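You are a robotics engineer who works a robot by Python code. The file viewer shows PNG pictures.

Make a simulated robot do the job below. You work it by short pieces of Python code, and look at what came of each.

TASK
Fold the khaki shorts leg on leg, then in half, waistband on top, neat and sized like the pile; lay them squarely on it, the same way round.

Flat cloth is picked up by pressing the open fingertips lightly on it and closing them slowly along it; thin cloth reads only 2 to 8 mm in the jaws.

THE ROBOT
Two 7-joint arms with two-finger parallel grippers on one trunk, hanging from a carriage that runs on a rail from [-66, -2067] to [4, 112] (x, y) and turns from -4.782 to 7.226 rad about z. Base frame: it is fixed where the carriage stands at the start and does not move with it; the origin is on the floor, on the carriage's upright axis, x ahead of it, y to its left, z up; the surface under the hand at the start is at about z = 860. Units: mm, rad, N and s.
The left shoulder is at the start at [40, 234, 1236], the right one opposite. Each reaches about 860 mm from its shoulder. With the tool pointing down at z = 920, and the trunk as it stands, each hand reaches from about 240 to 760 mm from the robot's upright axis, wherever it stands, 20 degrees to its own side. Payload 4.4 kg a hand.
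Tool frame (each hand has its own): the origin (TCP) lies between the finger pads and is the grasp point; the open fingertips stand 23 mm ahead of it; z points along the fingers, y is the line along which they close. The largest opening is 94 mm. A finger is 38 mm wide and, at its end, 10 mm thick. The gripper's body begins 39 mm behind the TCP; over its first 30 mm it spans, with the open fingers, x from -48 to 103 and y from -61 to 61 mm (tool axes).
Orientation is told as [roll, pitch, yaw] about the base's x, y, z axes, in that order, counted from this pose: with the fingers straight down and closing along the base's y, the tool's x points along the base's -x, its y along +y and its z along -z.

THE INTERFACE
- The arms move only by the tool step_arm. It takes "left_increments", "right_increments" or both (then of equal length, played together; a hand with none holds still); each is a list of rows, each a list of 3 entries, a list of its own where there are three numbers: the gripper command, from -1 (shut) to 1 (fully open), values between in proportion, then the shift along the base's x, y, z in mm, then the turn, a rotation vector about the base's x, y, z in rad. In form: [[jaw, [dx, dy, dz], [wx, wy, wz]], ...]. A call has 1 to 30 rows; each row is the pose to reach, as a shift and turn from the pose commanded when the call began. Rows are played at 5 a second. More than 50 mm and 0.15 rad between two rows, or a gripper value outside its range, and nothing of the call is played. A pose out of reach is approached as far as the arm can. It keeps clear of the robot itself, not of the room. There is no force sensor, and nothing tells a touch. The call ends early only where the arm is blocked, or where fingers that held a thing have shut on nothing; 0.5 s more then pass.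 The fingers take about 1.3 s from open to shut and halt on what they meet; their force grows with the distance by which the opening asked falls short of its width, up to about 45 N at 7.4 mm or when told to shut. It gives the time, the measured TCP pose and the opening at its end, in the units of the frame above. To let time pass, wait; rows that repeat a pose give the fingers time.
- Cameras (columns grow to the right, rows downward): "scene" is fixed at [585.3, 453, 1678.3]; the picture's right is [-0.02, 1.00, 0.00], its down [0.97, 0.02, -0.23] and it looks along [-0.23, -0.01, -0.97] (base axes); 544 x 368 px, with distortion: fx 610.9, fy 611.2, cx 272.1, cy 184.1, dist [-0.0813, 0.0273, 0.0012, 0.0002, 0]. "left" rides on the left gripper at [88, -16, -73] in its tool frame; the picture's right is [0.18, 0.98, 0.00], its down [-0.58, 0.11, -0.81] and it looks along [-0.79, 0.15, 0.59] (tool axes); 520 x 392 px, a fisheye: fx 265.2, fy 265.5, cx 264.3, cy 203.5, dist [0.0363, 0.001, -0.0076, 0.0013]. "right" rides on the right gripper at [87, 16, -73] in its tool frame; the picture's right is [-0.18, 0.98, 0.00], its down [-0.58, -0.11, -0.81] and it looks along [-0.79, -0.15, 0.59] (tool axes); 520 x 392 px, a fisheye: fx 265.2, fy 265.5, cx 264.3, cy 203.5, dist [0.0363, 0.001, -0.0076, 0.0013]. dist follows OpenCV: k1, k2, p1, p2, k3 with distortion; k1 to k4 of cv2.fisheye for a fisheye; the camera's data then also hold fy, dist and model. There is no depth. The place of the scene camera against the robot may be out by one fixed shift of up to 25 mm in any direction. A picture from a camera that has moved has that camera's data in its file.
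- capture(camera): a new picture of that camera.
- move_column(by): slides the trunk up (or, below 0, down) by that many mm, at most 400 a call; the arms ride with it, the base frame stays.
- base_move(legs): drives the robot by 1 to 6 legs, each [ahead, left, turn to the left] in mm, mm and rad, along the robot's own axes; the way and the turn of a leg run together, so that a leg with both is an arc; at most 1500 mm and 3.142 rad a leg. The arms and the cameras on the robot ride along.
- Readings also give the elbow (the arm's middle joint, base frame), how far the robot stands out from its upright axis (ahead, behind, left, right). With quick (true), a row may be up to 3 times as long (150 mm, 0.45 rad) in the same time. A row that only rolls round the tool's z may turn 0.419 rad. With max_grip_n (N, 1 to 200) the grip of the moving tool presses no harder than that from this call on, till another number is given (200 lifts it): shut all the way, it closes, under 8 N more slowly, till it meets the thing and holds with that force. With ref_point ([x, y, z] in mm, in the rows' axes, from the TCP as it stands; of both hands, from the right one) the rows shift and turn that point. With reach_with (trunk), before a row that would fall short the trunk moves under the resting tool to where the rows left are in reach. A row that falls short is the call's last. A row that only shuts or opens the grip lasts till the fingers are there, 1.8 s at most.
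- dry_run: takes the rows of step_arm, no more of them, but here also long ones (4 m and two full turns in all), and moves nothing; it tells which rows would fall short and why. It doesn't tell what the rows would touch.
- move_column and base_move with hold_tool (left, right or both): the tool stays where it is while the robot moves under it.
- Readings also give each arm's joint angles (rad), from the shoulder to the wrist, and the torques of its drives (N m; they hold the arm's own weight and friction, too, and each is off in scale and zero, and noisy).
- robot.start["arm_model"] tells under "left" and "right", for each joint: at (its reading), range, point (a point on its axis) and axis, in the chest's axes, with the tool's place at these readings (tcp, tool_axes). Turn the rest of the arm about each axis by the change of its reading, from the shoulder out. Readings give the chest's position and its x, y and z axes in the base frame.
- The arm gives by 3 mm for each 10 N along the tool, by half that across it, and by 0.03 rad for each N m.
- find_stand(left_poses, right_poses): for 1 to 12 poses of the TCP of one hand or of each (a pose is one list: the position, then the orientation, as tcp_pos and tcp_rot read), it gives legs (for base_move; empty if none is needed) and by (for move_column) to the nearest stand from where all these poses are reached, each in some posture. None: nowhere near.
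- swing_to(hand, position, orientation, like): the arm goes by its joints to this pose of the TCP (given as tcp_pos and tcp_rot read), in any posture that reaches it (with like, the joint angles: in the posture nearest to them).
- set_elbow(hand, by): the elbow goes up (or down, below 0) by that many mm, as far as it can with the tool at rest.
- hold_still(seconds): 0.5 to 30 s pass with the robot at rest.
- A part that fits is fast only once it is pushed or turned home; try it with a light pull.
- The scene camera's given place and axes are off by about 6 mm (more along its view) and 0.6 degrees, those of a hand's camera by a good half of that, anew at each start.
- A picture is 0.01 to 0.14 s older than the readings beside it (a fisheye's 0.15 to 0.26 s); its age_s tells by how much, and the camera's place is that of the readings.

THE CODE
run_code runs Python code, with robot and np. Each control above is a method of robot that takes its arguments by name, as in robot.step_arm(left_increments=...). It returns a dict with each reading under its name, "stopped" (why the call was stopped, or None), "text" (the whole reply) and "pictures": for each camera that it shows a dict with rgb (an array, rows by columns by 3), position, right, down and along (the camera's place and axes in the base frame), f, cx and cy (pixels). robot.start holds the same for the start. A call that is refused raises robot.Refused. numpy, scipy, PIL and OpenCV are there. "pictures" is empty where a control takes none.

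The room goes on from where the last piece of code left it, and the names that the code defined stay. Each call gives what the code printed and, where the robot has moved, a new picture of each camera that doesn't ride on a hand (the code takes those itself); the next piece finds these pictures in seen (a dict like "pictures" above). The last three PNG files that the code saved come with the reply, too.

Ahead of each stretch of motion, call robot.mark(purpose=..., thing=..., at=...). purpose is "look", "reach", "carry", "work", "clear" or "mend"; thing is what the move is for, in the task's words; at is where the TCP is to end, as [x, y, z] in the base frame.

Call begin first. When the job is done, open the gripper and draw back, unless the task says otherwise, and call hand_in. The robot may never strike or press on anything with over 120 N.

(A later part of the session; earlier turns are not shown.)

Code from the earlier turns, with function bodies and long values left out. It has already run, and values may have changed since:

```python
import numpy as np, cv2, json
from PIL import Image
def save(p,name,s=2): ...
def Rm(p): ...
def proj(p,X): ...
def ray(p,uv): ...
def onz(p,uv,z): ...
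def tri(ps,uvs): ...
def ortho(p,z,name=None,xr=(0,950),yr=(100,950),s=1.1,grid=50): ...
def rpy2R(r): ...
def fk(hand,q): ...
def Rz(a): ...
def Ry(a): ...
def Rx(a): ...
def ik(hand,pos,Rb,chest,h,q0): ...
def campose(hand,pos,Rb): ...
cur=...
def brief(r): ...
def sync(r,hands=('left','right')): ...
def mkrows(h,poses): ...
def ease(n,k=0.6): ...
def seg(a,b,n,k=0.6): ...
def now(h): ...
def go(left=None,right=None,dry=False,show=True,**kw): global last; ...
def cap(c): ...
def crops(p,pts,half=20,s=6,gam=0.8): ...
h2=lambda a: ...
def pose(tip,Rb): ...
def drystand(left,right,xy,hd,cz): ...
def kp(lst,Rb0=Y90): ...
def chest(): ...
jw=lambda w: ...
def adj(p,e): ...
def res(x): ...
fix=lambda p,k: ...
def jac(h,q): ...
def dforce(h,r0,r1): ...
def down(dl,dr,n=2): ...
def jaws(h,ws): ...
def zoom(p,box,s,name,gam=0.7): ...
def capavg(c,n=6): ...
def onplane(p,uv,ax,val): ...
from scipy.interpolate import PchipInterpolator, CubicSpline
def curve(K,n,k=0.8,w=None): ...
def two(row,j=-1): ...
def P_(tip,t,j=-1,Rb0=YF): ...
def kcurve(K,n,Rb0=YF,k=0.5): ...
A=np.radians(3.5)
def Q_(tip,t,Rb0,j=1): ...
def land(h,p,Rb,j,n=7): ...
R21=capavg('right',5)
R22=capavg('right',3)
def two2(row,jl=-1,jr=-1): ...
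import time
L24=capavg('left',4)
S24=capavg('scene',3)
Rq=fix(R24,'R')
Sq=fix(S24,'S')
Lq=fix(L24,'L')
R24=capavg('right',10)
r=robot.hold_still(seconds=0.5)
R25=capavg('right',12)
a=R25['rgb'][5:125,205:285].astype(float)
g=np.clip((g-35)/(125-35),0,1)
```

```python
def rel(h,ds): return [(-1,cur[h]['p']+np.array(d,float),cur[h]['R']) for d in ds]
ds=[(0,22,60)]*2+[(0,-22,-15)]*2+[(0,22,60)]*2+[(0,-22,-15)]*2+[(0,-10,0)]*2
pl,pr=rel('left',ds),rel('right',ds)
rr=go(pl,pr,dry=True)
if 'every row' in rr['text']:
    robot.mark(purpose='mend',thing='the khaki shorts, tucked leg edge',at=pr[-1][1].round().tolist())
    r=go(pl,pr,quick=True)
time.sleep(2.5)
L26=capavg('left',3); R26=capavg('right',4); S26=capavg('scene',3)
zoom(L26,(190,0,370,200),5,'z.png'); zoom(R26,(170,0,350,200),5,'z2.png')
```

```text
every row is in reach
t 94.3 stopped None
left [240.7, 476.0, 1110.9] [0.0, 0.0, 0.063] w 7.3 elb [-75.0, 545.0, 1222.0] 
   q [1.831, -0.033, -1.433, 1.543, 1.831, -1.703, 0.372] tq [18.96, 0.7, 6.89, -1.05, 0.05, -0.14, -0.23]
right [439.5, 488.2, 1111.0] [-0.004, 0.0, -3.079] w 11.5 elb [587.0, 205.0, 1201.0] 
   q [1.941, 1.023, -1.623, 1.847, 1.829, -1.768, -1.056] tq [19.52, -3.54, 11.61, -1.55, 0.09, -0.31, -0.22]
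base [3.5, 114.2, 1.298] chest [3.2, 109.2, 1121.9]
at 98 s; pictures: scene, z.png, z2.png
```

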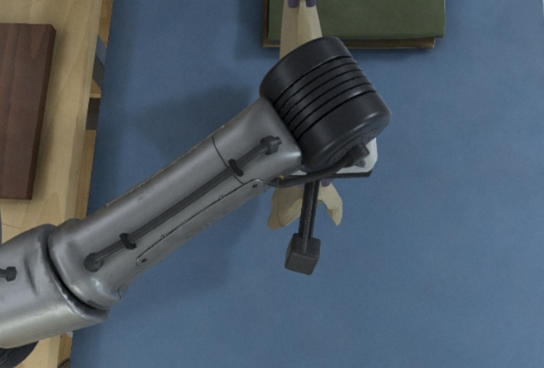

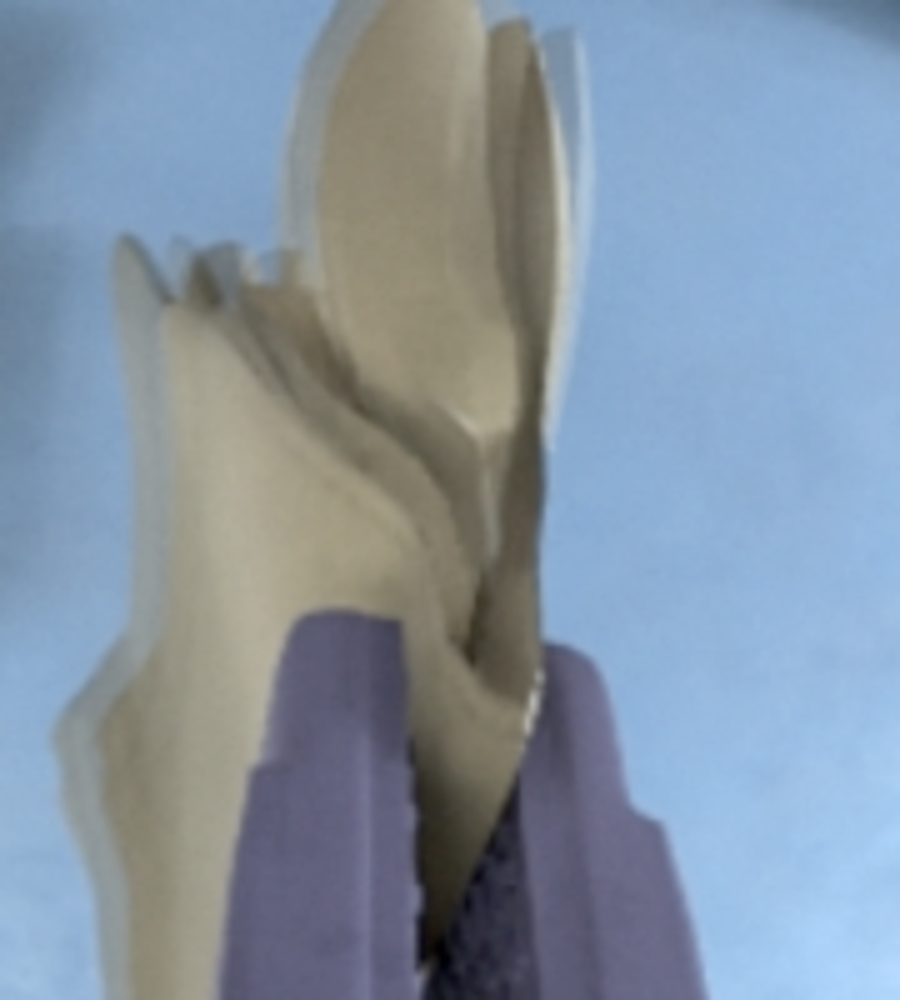

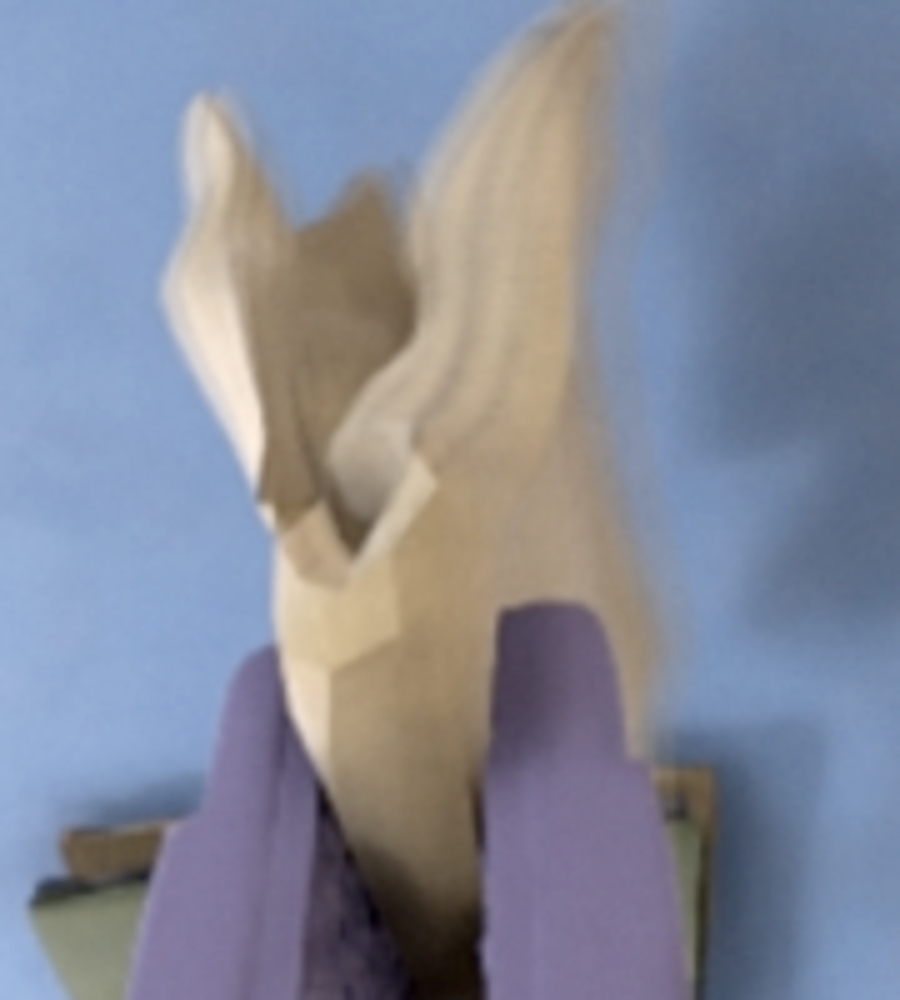

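```python
fr=[]; 
for i in range(8):
    fr.append(cap('right')); time.sleep(0.08)
ims=[]
for p in fr:
    a=p['rgb'][0:130,195:315].astype(float)/255; a=np.clip(a**0.75*1.25,0,1)
    ims.append(np.asarray(Image.fromarray((a*255).astype(np.uint8)).resize((420,455),Image.BICUBIC)))
Image.fromarray(np.vstack([np.hstack(ims[:4]),np.hstack(ims[4:])])).save('z.png')
```

```text
at 100 s; pictures: z.png
```

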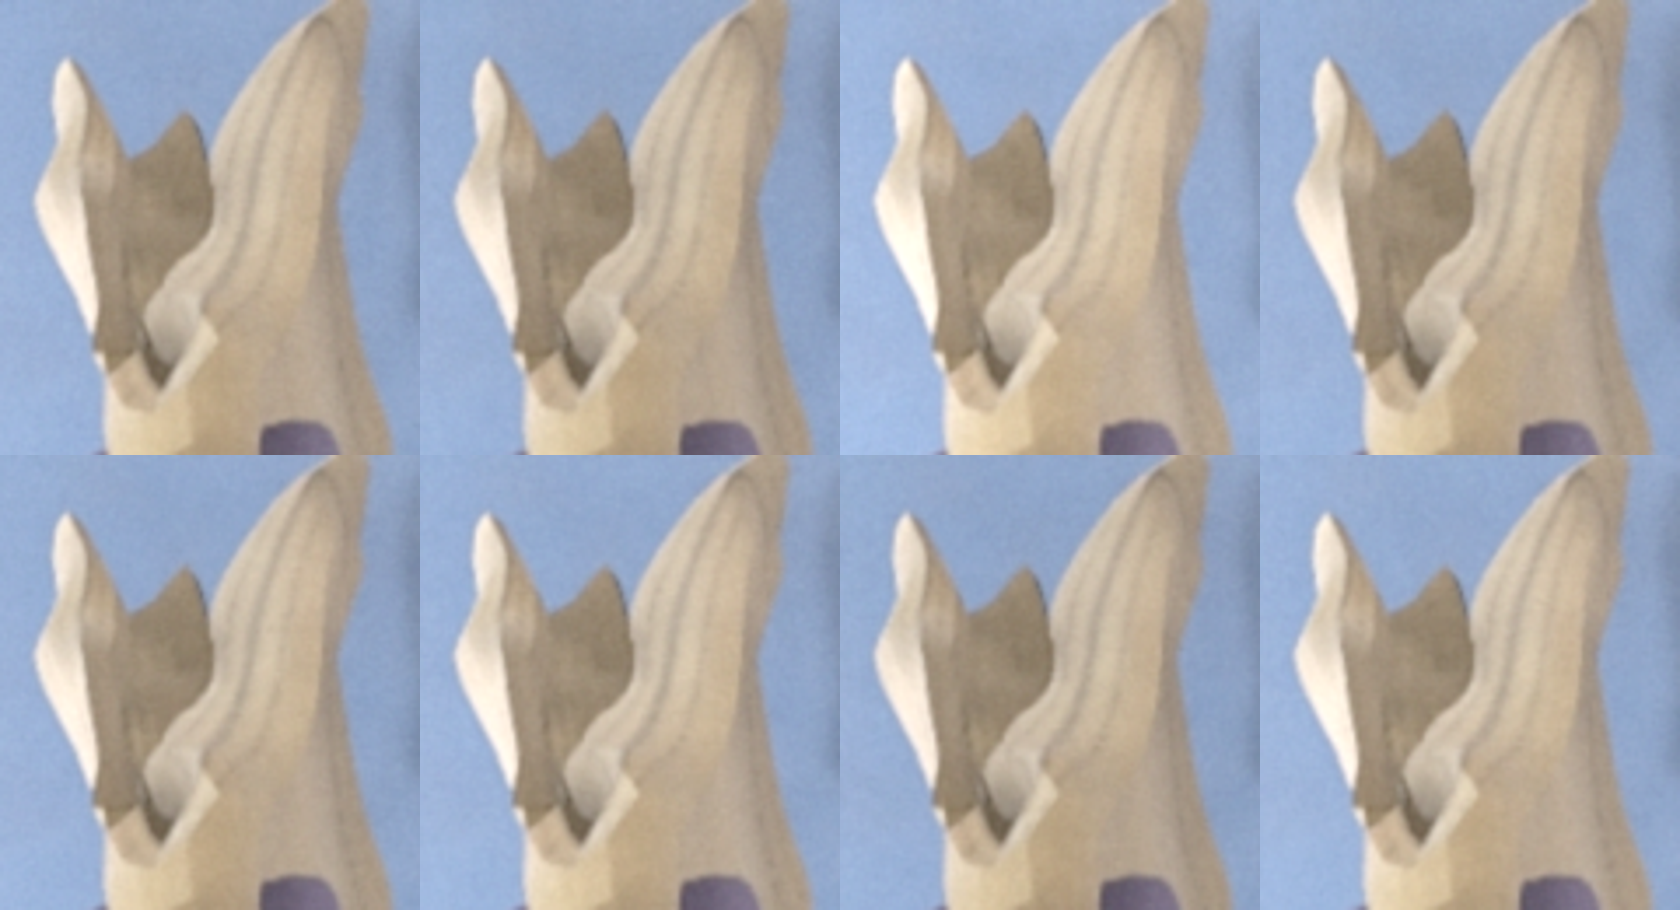

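```python
A2=np.radians(1.0)
K4=[(440,488,1088,A,0),(330,462,1086,0.75*A+.25*A2,.14),(220,440,1078,.3*A+.7*A2,.33),(150,434,1062,A2,.45),(136,440,1046,A2,.5)]
tr=[two2(r_) for r_ in curve(K4,22,1.0)]
K5=[(136,440,1046,A2,.5),(136,462,1030,A2,.5),(136,505,1015,A2,.5),(135,545,994,A2,.5),(135,582,961,A2,.5),(134,618,922,A2,.5),(134,650,884,A2,.5)]
ld=[two2(r_) for r_ in curve(K5,20)]
allp=tr[1::2]+ld[1::2]
rr=go([a for a,b in allp],[b for a,b in allp],dry=True)
if 'every row' in rr['text']:
    robot.mark(purpose='carry',thing='the folded khaki shorts, onto the pile',at=ld[-1][1][1].round().tolist())
    r=go([a for a,b in tr],[b for a,b in tr])
    time.sleep(1.0)
    L27=capavg('left',3); R27=capavg('right',3); S27=capavg('scene',3); save(L27,'left.png'); save(R27,'right.png'); zoom(S27,(150,0,460,130),4,'z.png')
```

```text
every row is in reach
t 104.6 stopped None
left [-63.6, 447.2, 1066.6] [-0.496, 0.005, 0.016] w 7.1 elb [-380.0, 546.0, 1126.0] 
   q [1.552, 0.812, -1.257, 2.258, 2.248, -1.7, 0.276] tq [14.61, -1.88, 5.09, -0.38, 0.56, 0.07, -0.15]
right [135.6, 451.1, 1066.3] [0.496, 0.0, -3.124] w 11.5 elb [431.0, 393.0, 1222.9] 
   q [1.862, 0.361, -1.662, 1.887, 2.3, -1.676, -0.346] tq [21.57, 1.38, 11.28, -1.16, 0.64, -0.33, -0.15]
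base [3.5, 114.1, 1.298] chest [3.4, 109.0, 1122.2]
at 105 s; pictures: scene, left.png, right.png, z.png
```

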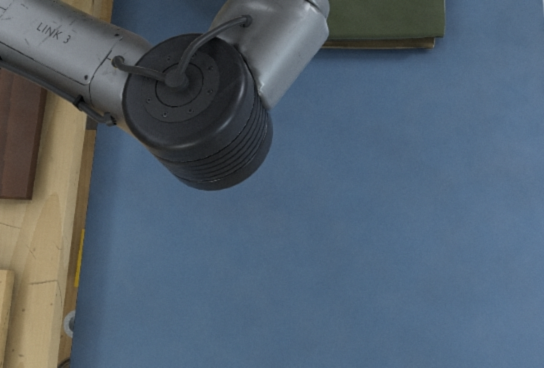

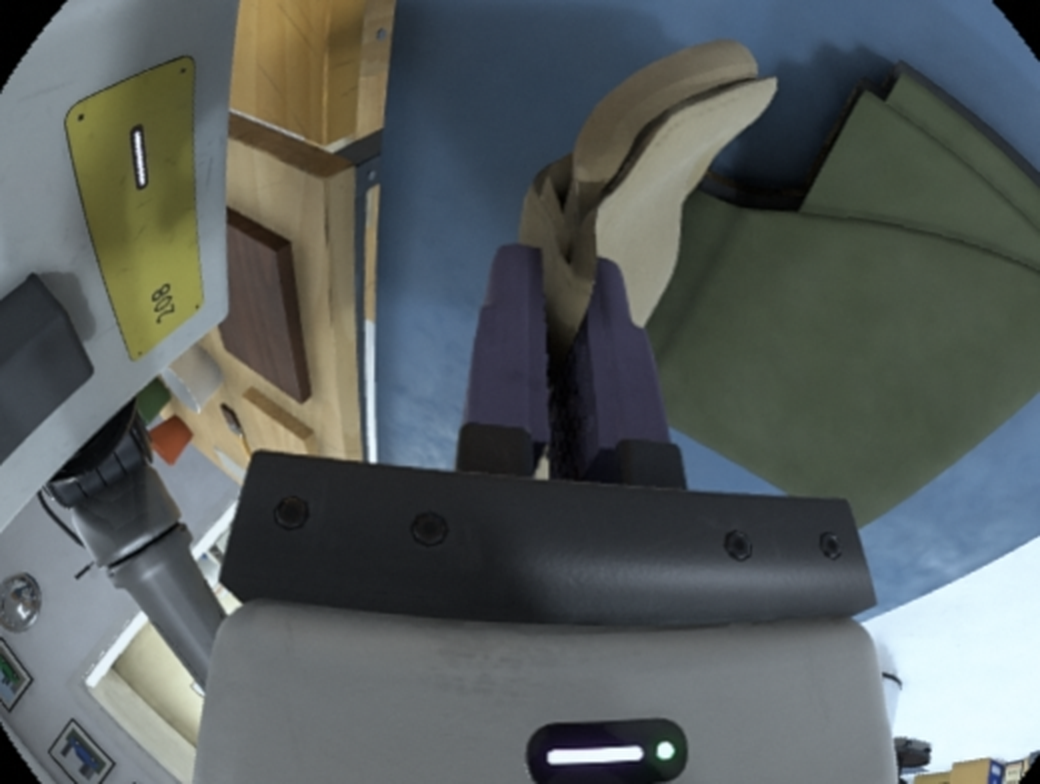

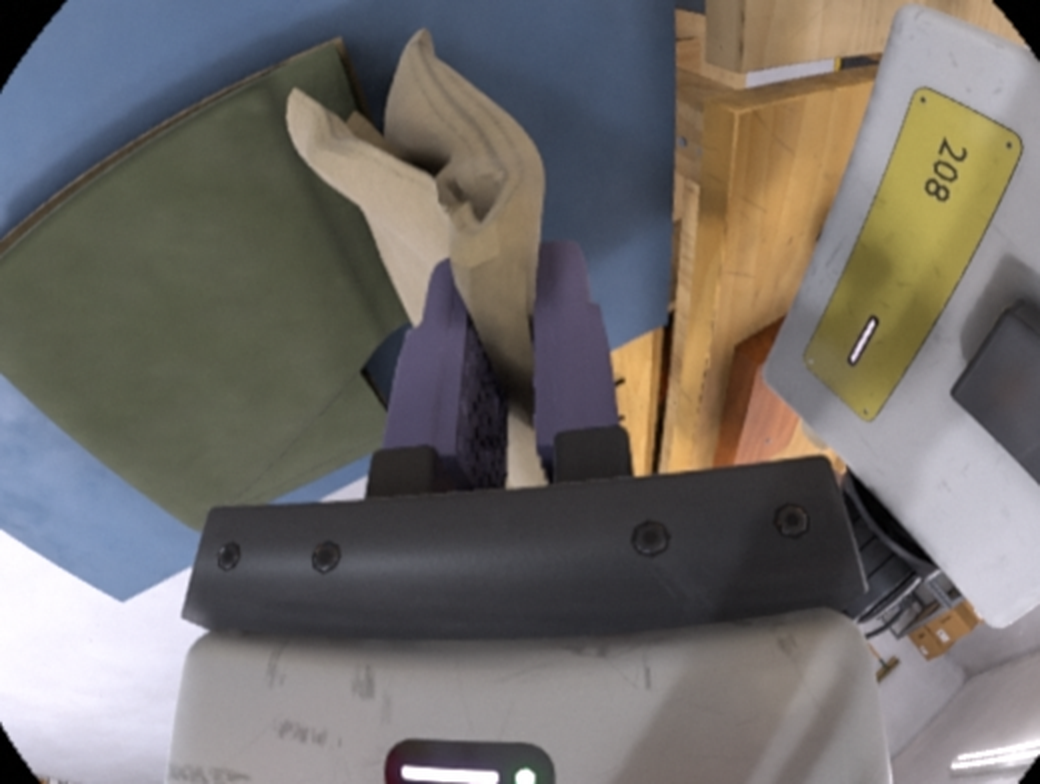

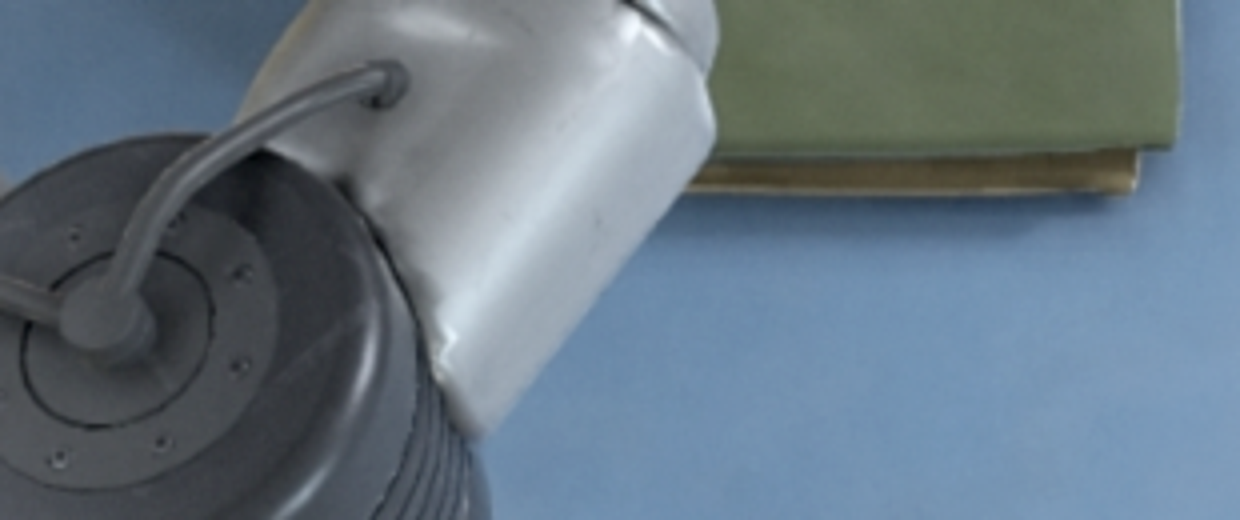

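```python
Rq=fix(R27,'R'); Lq=fix(L27,'L')
for z in (865,875): print('inner hem',onz(Rq,h2((293,90)),z).round())
for z in (850,865): print('outer hem near',onz(Lq,h2((776,78)),z).round(),'far',onz(Lq,h2((745,45)),z).round())
for z in (815,830): print('waist centre',onz(Rq,h2((422,30)),z).round())
print('pile corner',onz(Rq,h2((332,48)),838).round(), 'pile hem', onz(Lq,h2([(865,90),(803,207),(903,78)]),836).round())
```

```text
inner hem [[167. 464. 865.]]
inner hem [[169. 464. 875.]]
outer hem near [[-101.  458.  850.]] far [[-110.  437.  850.]]
outer hem near [[-104.  458.  865.]] far [[-112.  439.  865.]]
waist centre [[161. 380. 815.]]
waist centre [[164. 384. 830.]]
pile corner [[174. 436. 838.]] pile hem [[-117.  501.  836.]
 [ -40.  503.  836.]
 [-133.  515.  836.]]
at 105 s; pictures: none, as the robot has not moved
```

```python
K5=[(136,440,1046,A2,.5),(136,438,1024,A2,.5),(136,448,1010,A2,.5),(136,482,1006,A2,.5),(135,525,1001,A2,.5),(135,555,986,A2,.5)]
ld=[two2(r_) for r_ in curve(K5,14,0.6)]
r=go([a for a,b in ld],[b for a,b in ld])
L28=capavg('left',3); R28=capavg('right',3); save(L28,'left.png'); save(R28,'right.png')
```

```text
t 108.6 stopped None
left [-64.7, 562.2, 1005.6] [-0.499, 0.007, 0.016] w 7.1 elb [-374.0, 548.0, 1094.0] 
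   q [1.433, 0.794, -1.325, 1.918, 2.035, -1.812, -0.072] tq [17.73, -0.17, 6.43, 1.41, 0.37, -0.07, -0.19]
right [134.2, 566.3, 1005.9] [0.497, 0.0, -3.124] w 11.5 elb [379.0, 430.0, 1180.0] 
   q [1.733, 0.194, -1.742, 1.438, 2.149, -1.754, -0.623] tq [25.35, 1.05, 11.08, -0.71, 0.31, -0.22, -0.19]
base [3.5, 114.1, 1.298] chest [3.2, 109.0, 1125.2]
at 109 s; pictures: scene, left.png, right.png
```

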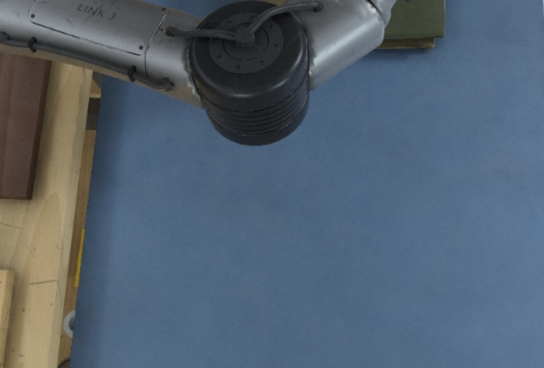

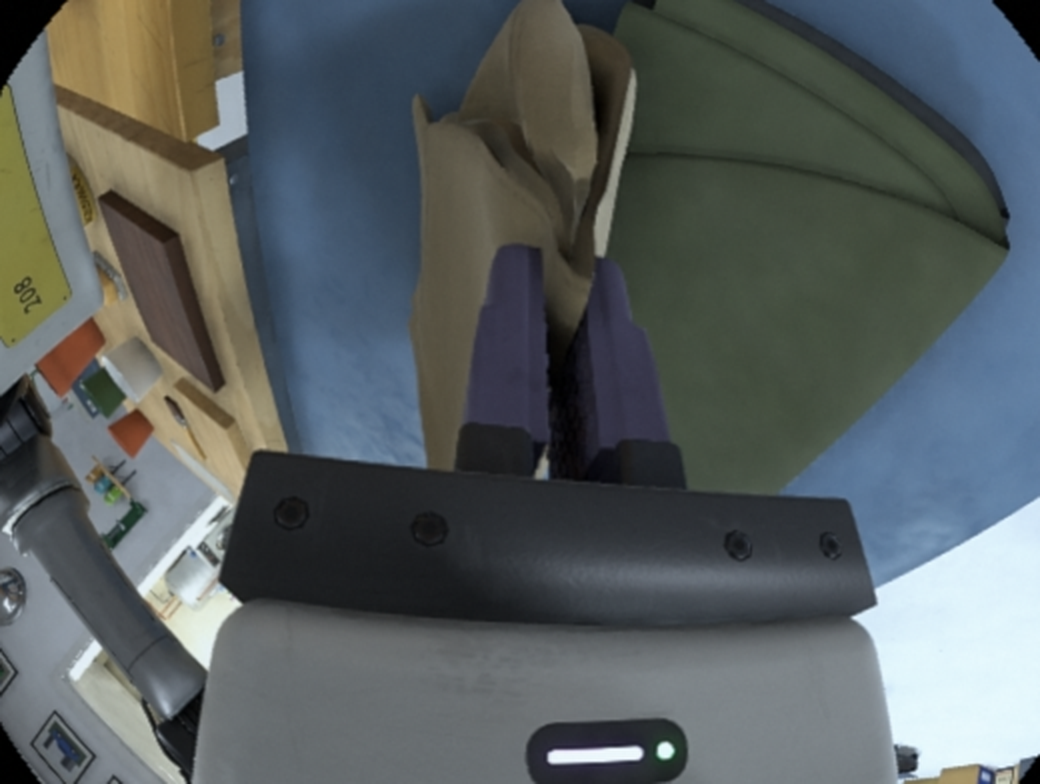

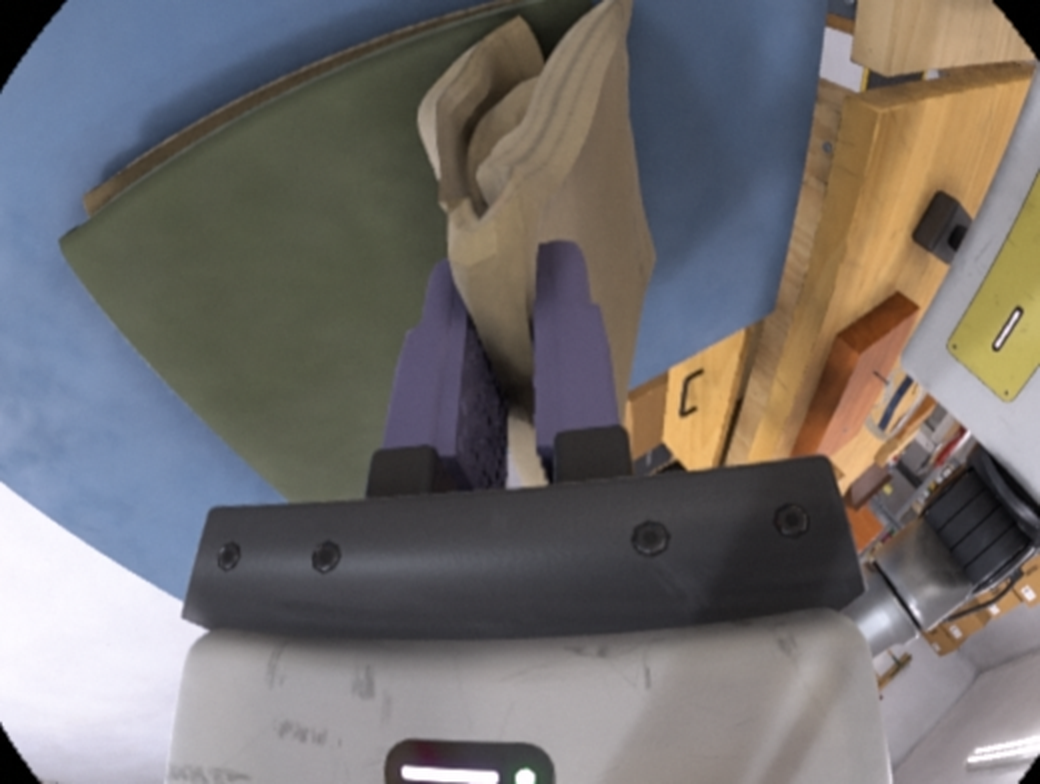

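```python
Rq=fix(R28,'R'); print('inner hem',onz(Rq,h2((520,17)),843).round())
K6=[(135,555,986,A2,.5),(135,592,955,A2,.5),(135,624,920,A2,.5),(135,650,888,A2,.5)]
ld=[two2(r_) for r_ in curve(K6,11,0.8)]
r=go([a for a,b in ld],[b for a,b in ld])
L29=capavg('left',3); R29=capavg('right',3); S29=capavg('scene',3); save(L29,'left.png'); save(R29,'right.png'); zoom(S29,(200,0,480,100),4,'z.png')
```

```text
inner hem [[169. 474. 843.]]
t 111.4 stopped None
left [-65.2, 657.2, 908.5] [-0.501, -0.002, 0.016] w 7.1 elb [-341.0, 557.0, 1056.0] 
   q [1.342, 0.695, -1.414, 1.529, 1.85, -1.789, -0.417] tq [19.86, 0.59, 6.61, 1.86, 0.19, -0.15, -0.19]
right [134.1, 660.7, 908.4] [0.501, -0.002, -3.122] w 11.5 elb [289.0, 458.0, 1112.0] 
   q [1.569, -0.058, -1.85, 0.834, 2.035, -1.784, -0.984] tq [26.79, 0.73, 8.95, -1.32, 0.18, -0.2, -0.18]
base [3.5, 114.1, 1.298] chest [3.2, 108.9, 1120.6]
at 111 s; pictures: scene, left.png, right.png, z.png
```

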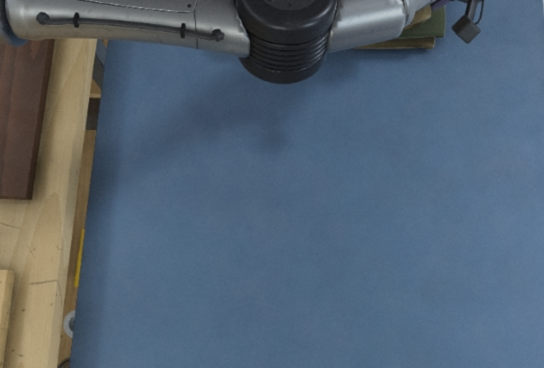

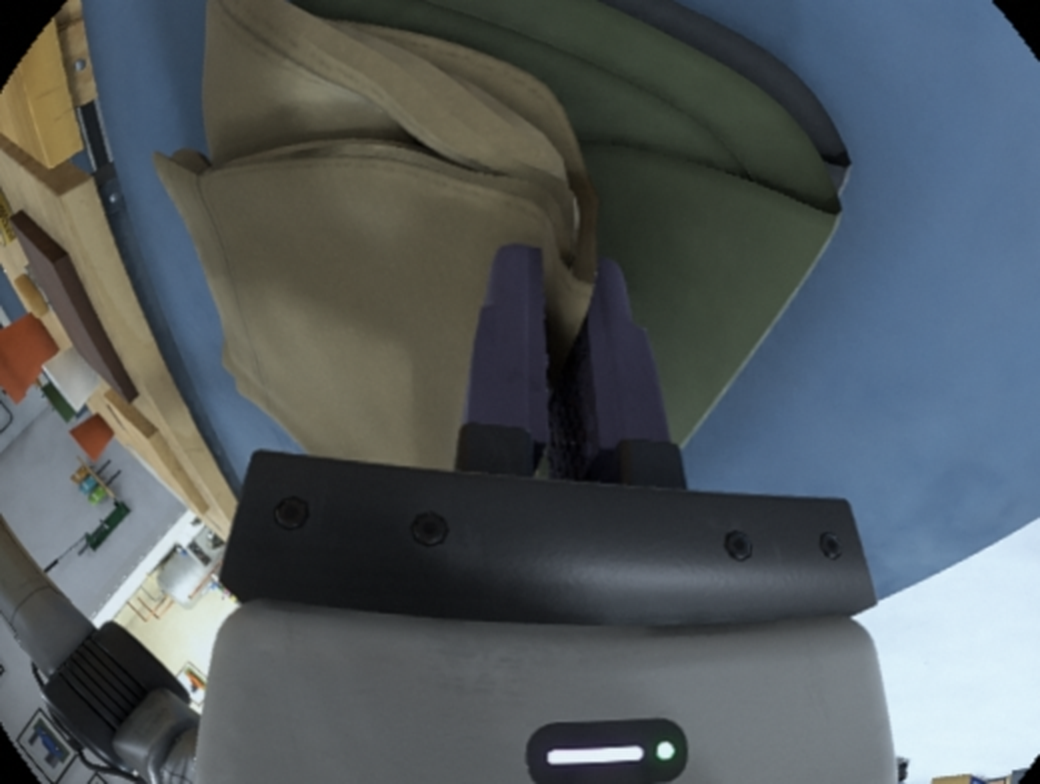

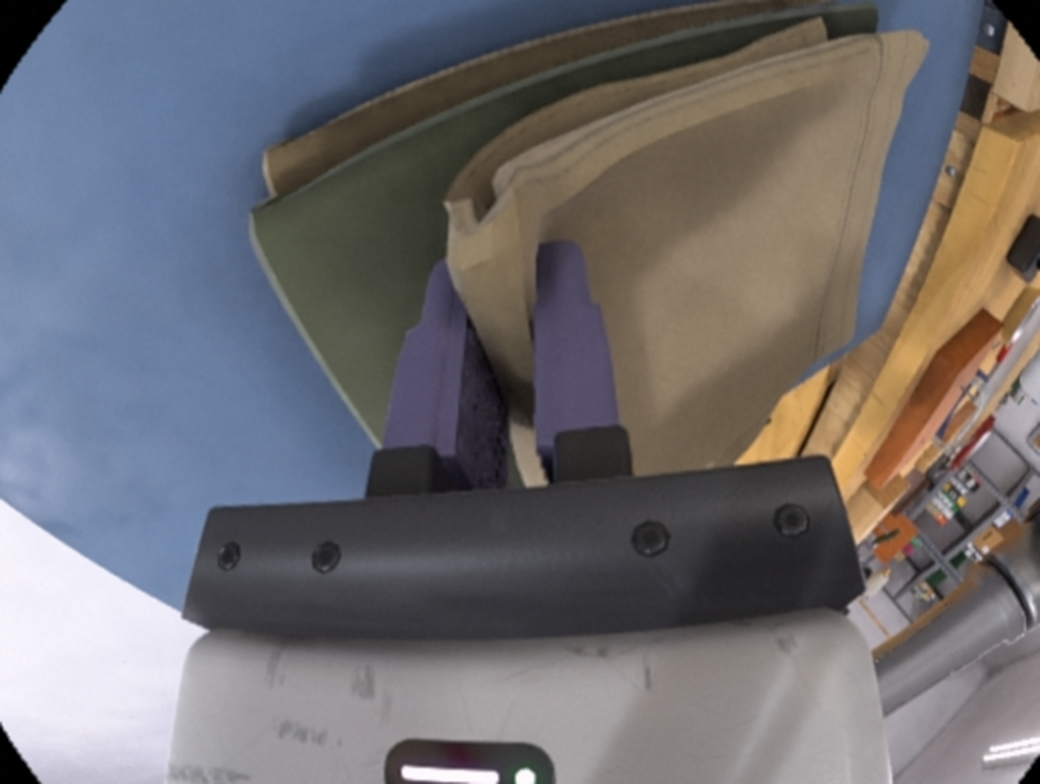

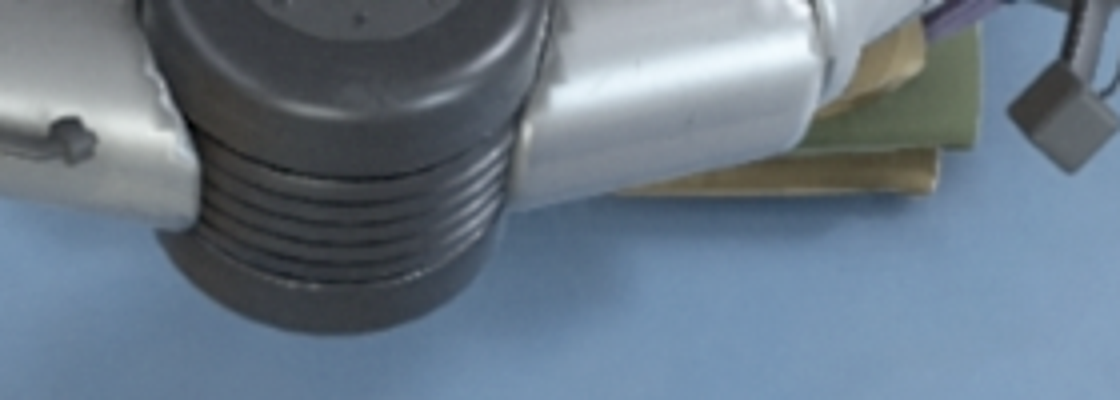

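```python
Rq=fix(R29,'R'); Lq=fix(L29,'L')
print('pile waist +x',onz(Rq,h2((877,8)),838).round(),'pile crease +x',onz(Rq,h2((250,212)),847).round(),'pile crease -x',onz(Lq,h2((838,212)),844).round())
print('inner hem',onz(Rq,h2((822,18)),843).round())
for z in (845,855,865,875):
    print(z,'waist centre',onz(Rq,h2([(918,32),(928,45)]),z).round().tolist(),'L view',onz(Lq,h2([(240,393)]),z).round().tolist(),'| waist outer',onz(Lq,h2([(155,153),(195,150)]),z).round().tolist(),'R view',onz(Rq,h2((853,340)),z).round().tolist())
print(tri([Rq,Lq],[h2((853,340)),h2((155,153))]), tri([Rq,Lq],[h2((925,38)),h2((240,393))]))
a=ortho(Lq,858,None,xr=(-160,220),yr=(390,750),s=1.9,grid=20); b=ortho(Rq,858,None,xr=(-160,220),yr=(390,750),s=1.9,grid=20)
Image.fromarray(np.hstack([a,b])).save('z.png')
```

```text
pile waist +x [[172. 426. 838.]] pile crease +x [[172. 700. 847.]] pile crease -x [[-106.  700.  844.]]
inner hem [[172. 479. 843.]]
845 waist centre [[160.0, 391.0, 845.0], [152.0, 376.0, 845.0]] L view [[220.0, 393.0, 845.0]] | waist outer [[-4.0, 377.0, 845.0], [-20.0, 427.0, 845.0]] R view [[-97.0, 356.0, 845.0]]
855 waist centre [[165.0, 413.0, 855.0], [157.0, 398.0, 855.0]] L view [[192.0, 413.0, 855.0]] | waist outer [[-15.0, 399.0, 855.0], [-30.0, 446.0, 855.0]] R view [[-74.0, 379.0, 855.0]]
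865 waist centre [[169.0, 434.0, 865.0], [162.0, 420.0, 865.0]] L view [[165.0, 434.0, 865.0]] | waist outer [[-26.0, 421.0, 865.0], [-40.0, 464.0, 865.0]] R view [[-50.0, 403.0, 865.0]]
875 waist centre [[174.0, 455.0, 875.0], [168.0, 443.0, 875.0]] L view [[137.0, 455.0, 875.0]] | waist outer [[-38.0, 443.0, 875.0], [-50.0, 482.0, 875.0]] R view [[-27.0, 427.0, 875.0]]
(array([-29.51129201, 425.5666402 , 870.82484744]), [3.290578387512768, 3.290578387512899]) (array([167.32423611, 431.64534118, 865.84149873]), [1.9176912391579273, 1.9176912391579575])
at 111 s; pictures: z.png
```

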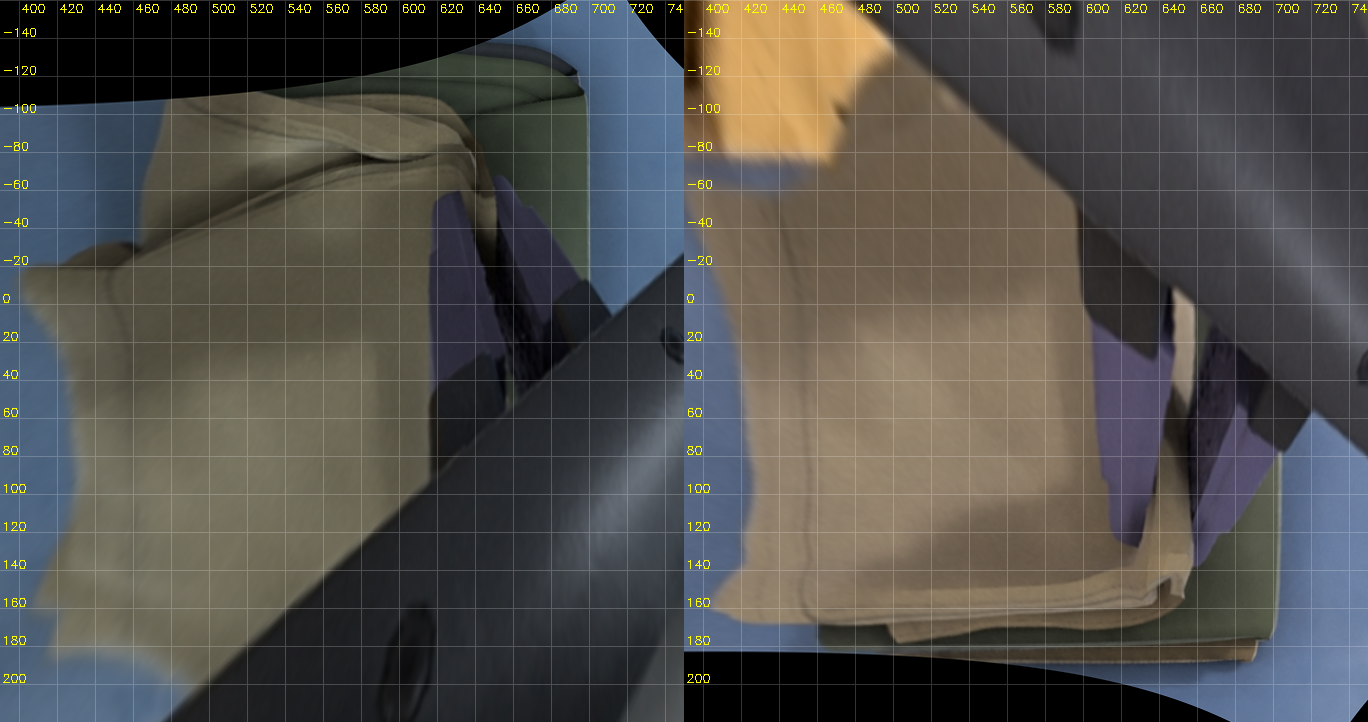

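```python
st=[two2(r_) for r_ in curve([(135,650,888,A2,.5),(139,657,882,A2,.5)],3,0.5)]
K=np.array([(139,657,882,A2,.5,16),(139,660,884,A2,.48,42),(139,674,890,A2,.4,70),(139,692,910,A2,.26,84),(139,698,960,A2,.1,90)],float)
f=PchipInterpolator(np.linspace(0,1,len(K)),K)
op=[two2(r_[:5],jw(r_[5]),jw(r_[5])) for r_ in f(ease(14,0.2))]
allp=st+op
rr=go([a for a,b in allp],[b for a,b in allp],dry=True)
if 'every row' in rr['text']:
    r=go([a for a,b in st],[b for a,b in st],show=False)
    robot.mark(purpose='clear',thing='the folded khaki shorts',at=op[-1][1][1].round().tolist())
    r=go([a for a,b in op],[b for a,b in op])
L30=capavg('left',4); R30=capavg('right',4); S30=capavg('scene',3); save(L30,'left.png'); save(R30,'right.png'); zoom(S30,(200,0,480,100),4,'z.png')
```

```text
every row is in reach
t 116.1 stopped None
left [-60.5, 697.0, 983.2] [-0.1, 0.002, 0.019] w 89.2 elb [-347.0, 560.0, 1101.0] 
   q [1.485, 0.717, -1.379, 1.634, 1.609, -1.747, -0.36] tq [19.52, -1.42, 6.64, 1.11, 0.13, -0.06, -0.23]
right [138.7, 701.0, 983.6] [0.099, 0.002, -3.124] w 90.9 elb [322.0, 448.0, 1173.0] 
   q [1.73, 0.037, -1.805, 1.031, 1.887, -1.539, -0.899] tq [26.99, 0.45, 8.7, -1.24, 0.18, -0.11, -0.32]
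base [3.5, 114.1, 1.298] chest [3.5, 109.2, 1120.5]
at 116 s; pictures: scene, left.png, right.png, z.png
```

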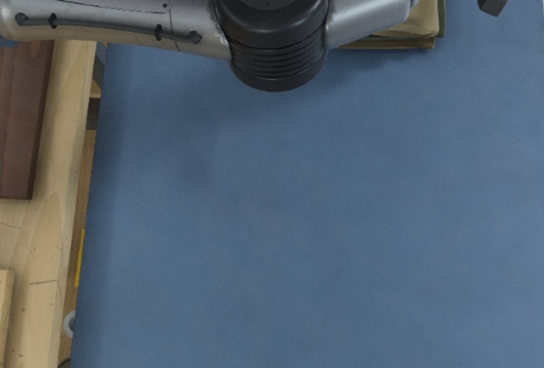

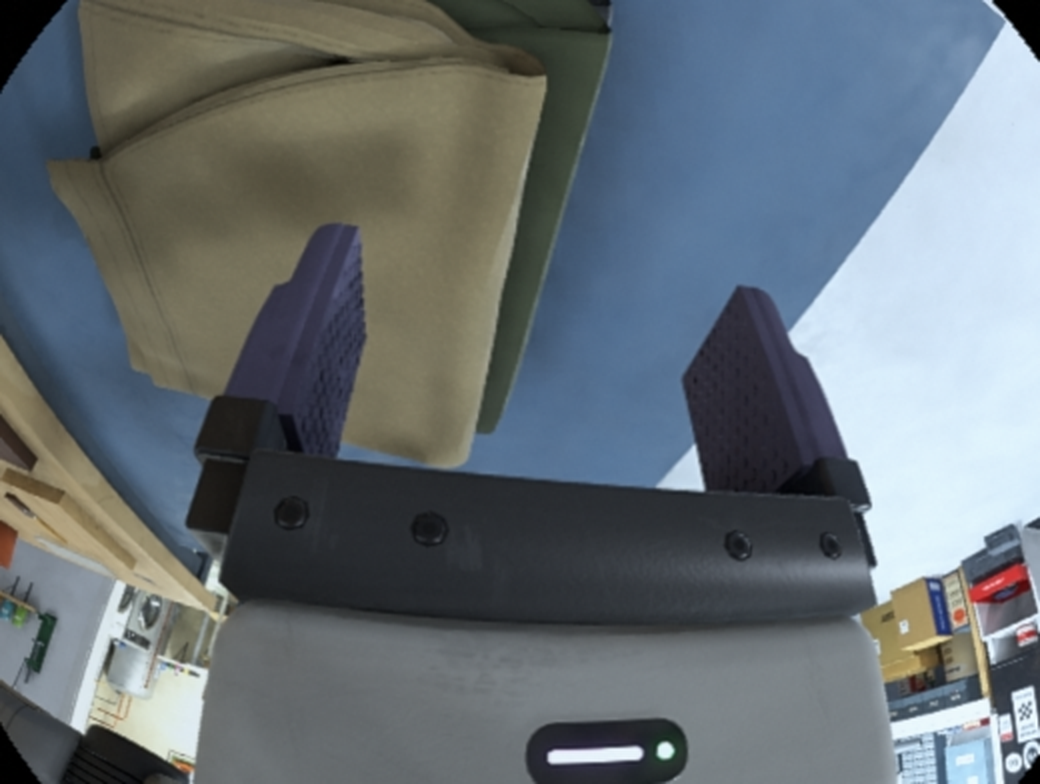

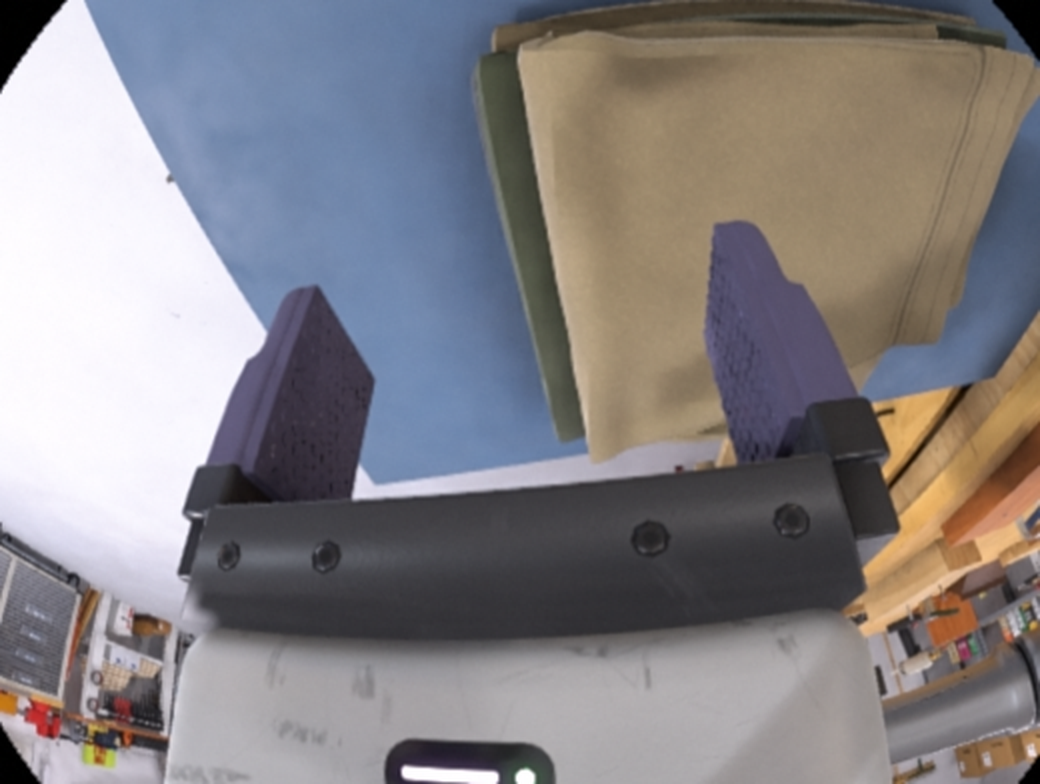

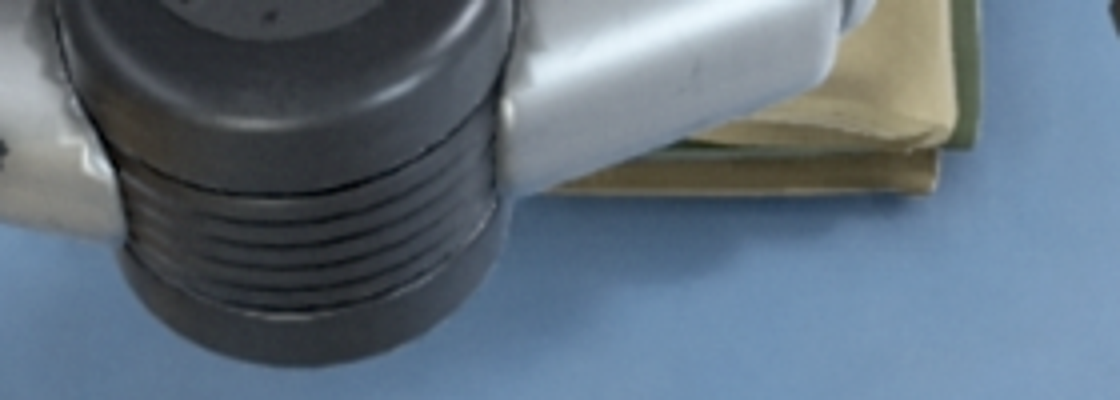

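```python
Rq=fix(R30,'R'); Lq=fix(L30,'L'); Sq=fix(S30,'S')
print('crease -x',tri([Rq,Lq],[h2((595,463)),h2((546,76))]))
print('crease +x',tri([Rq,Lq,Sq],[h2((520,50)),h2((460,466)),(200+950/4,132/4)]))
print('waist outer',tri([Rq,Lq],[h2((940,343)),h2((48,161))]))
print('band outer',tri([Rq,Lq],[h2((893,346)),h2((101,160))]))
print('band centre',tri([Rq,Lq],[h2((980,50)),h2((193,394))]))
print('pile crease -x',tri([Rq,Lq],[h2((558,442)),h2((611,34))]),'+x',tri([Rq,Lq],[h2((480,57)),h2((494,433))]))
a=ortho(Lq,868,None,xr=(-160,220),yr=(390,750),s=1.9,grid=20); b=ortho(Rq,868,None,xr=(-160,220),yr=(390,750),s=1.9,grid=20)
Image.fromarray(np.hstack([a,b])).save('z.png')
zoom(L30,(10,0,320,110),4,'z2.png'); zoom(R30,(230,0,520,70),5,'z3.png')
```

```text
crease -x (array([-90.73237823, 681.47232339, 875.47931816]), [1.176324600426264, 1.176324600426274])
crease +x (array([175.9669918 , 682.14156774, 870.47686418]), [2.357230517780351, 0.4414678054652828, 2.3750566542138185])
waist outer (array([-26.23052409, 431.21031166, 872.65058415]), [3.3095348693931843, 3.3095348693931617])
band outer (array([-26.00484049, 470.90167102, 868.85886873]), [2.4116424401005747, 2.411642440100708])
band centre (array([170.76835348, 473.39380945, 863.24785377]), [1.370144589718333, 1.3701445897184121])
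pile crease -x (array([-104.16577116,  702.95896294,  844.34250707]), [0.9365323275151533, 0.9365323275152576]) +x (array([169.46129456, 700.19018619, 842.17643099]), [1.1816493319329842, 1.181649331933271])
at 116 s; pictures: z.png, z2.png, z3.png
```

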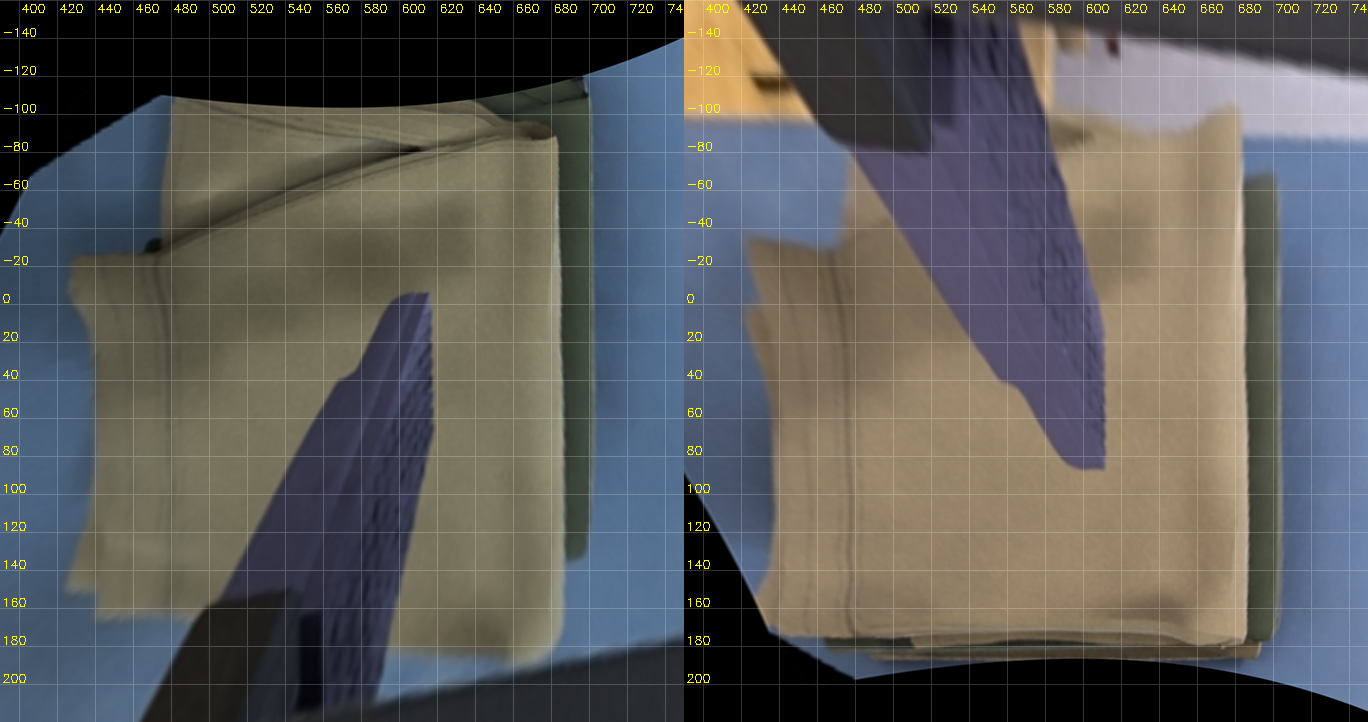

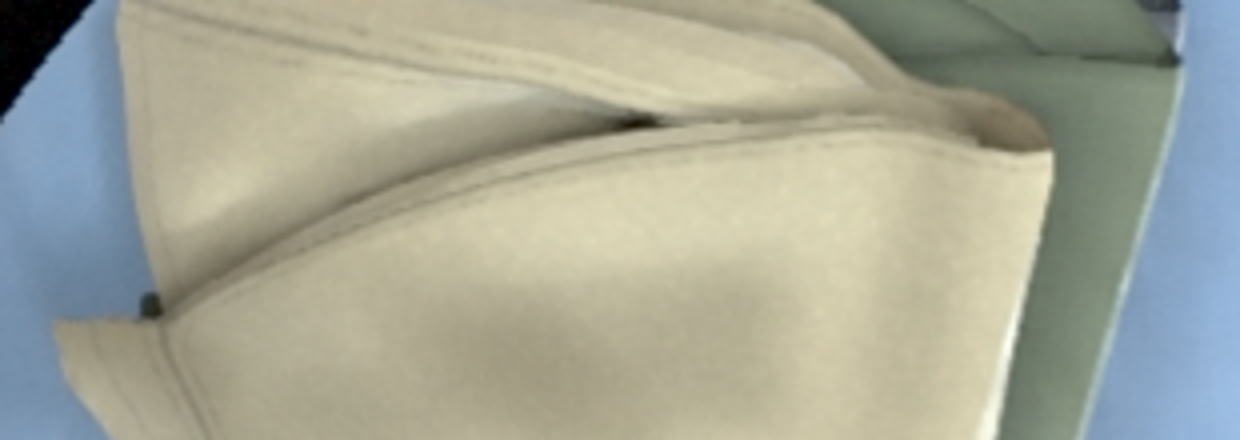

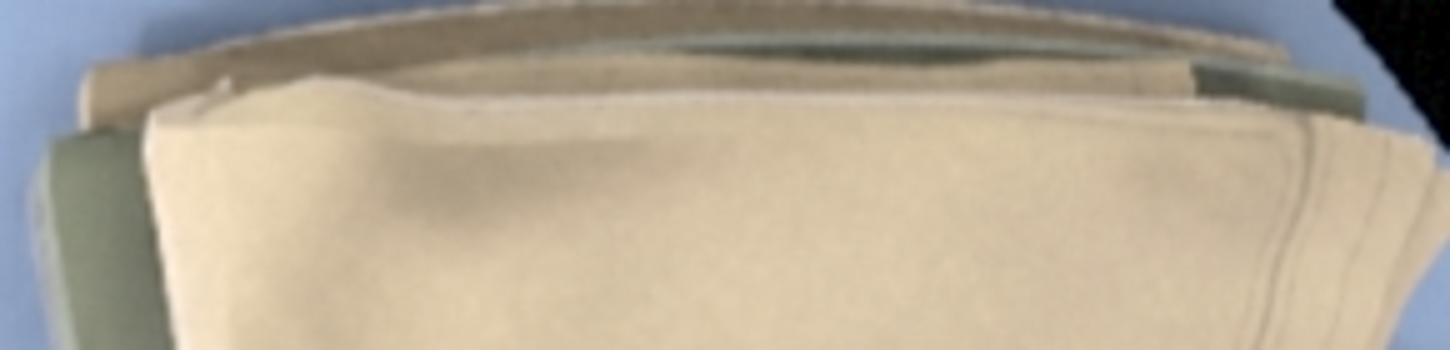

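```python
pl=seg(now('left'),(1.0,np.array([-170,590,1030.]),Rz(A2)),9,0.8); pr=seg(now('right'),(1.0,np.array([300,570,1030.]),Rz(A2+np.pi)),9,0.8)
rr=go(pl,pr,dry=True)
if 'every row' in rr['text']:
    robot.mark(purpose='clear',thing='the folded khaki shorts',at=[300,570,1030])
    r=go(pl,pr)
L31=capavg('left',6); R31=capavg('right',6); S31=capavg('scene',4); save(L31,'left.png'); save(R31,'right.png'); zoom(S31,(230,0,480,90),5,'z.png')
```

```text
every row is in reach
t 118.4 stopped None
left [-170.0, 590.4, 1029.8] [-0.005, -0.002, 0.019] w 93.2 elb [-471.0, 482.0, 1123.0] 
   q [1.539, 1.11, -1.311, 2.152, 1.693, -1.772, -0.229] tq [13.54, -1.56, 5.81, -0.4, 0.01, 0.0, -0.2]
right [299.5, 569.7, 1029.7] [0.0, 0.0, -3.124] w 93.9 elb [514.0, 324.0, 1215.0] 
   q [1.895, 0.646, -1.817, 1.77, 1.815, -1.477, -0.775] tq [22.01, -1.88, 11.27, -1.72, 0.29, -0.03, -0.19]
base [3.5, 114.1, 1.298] chest [3.3, 109.2, 1121.2]
at 118 s; pictures: scene, left.png, right.png, z.png
```

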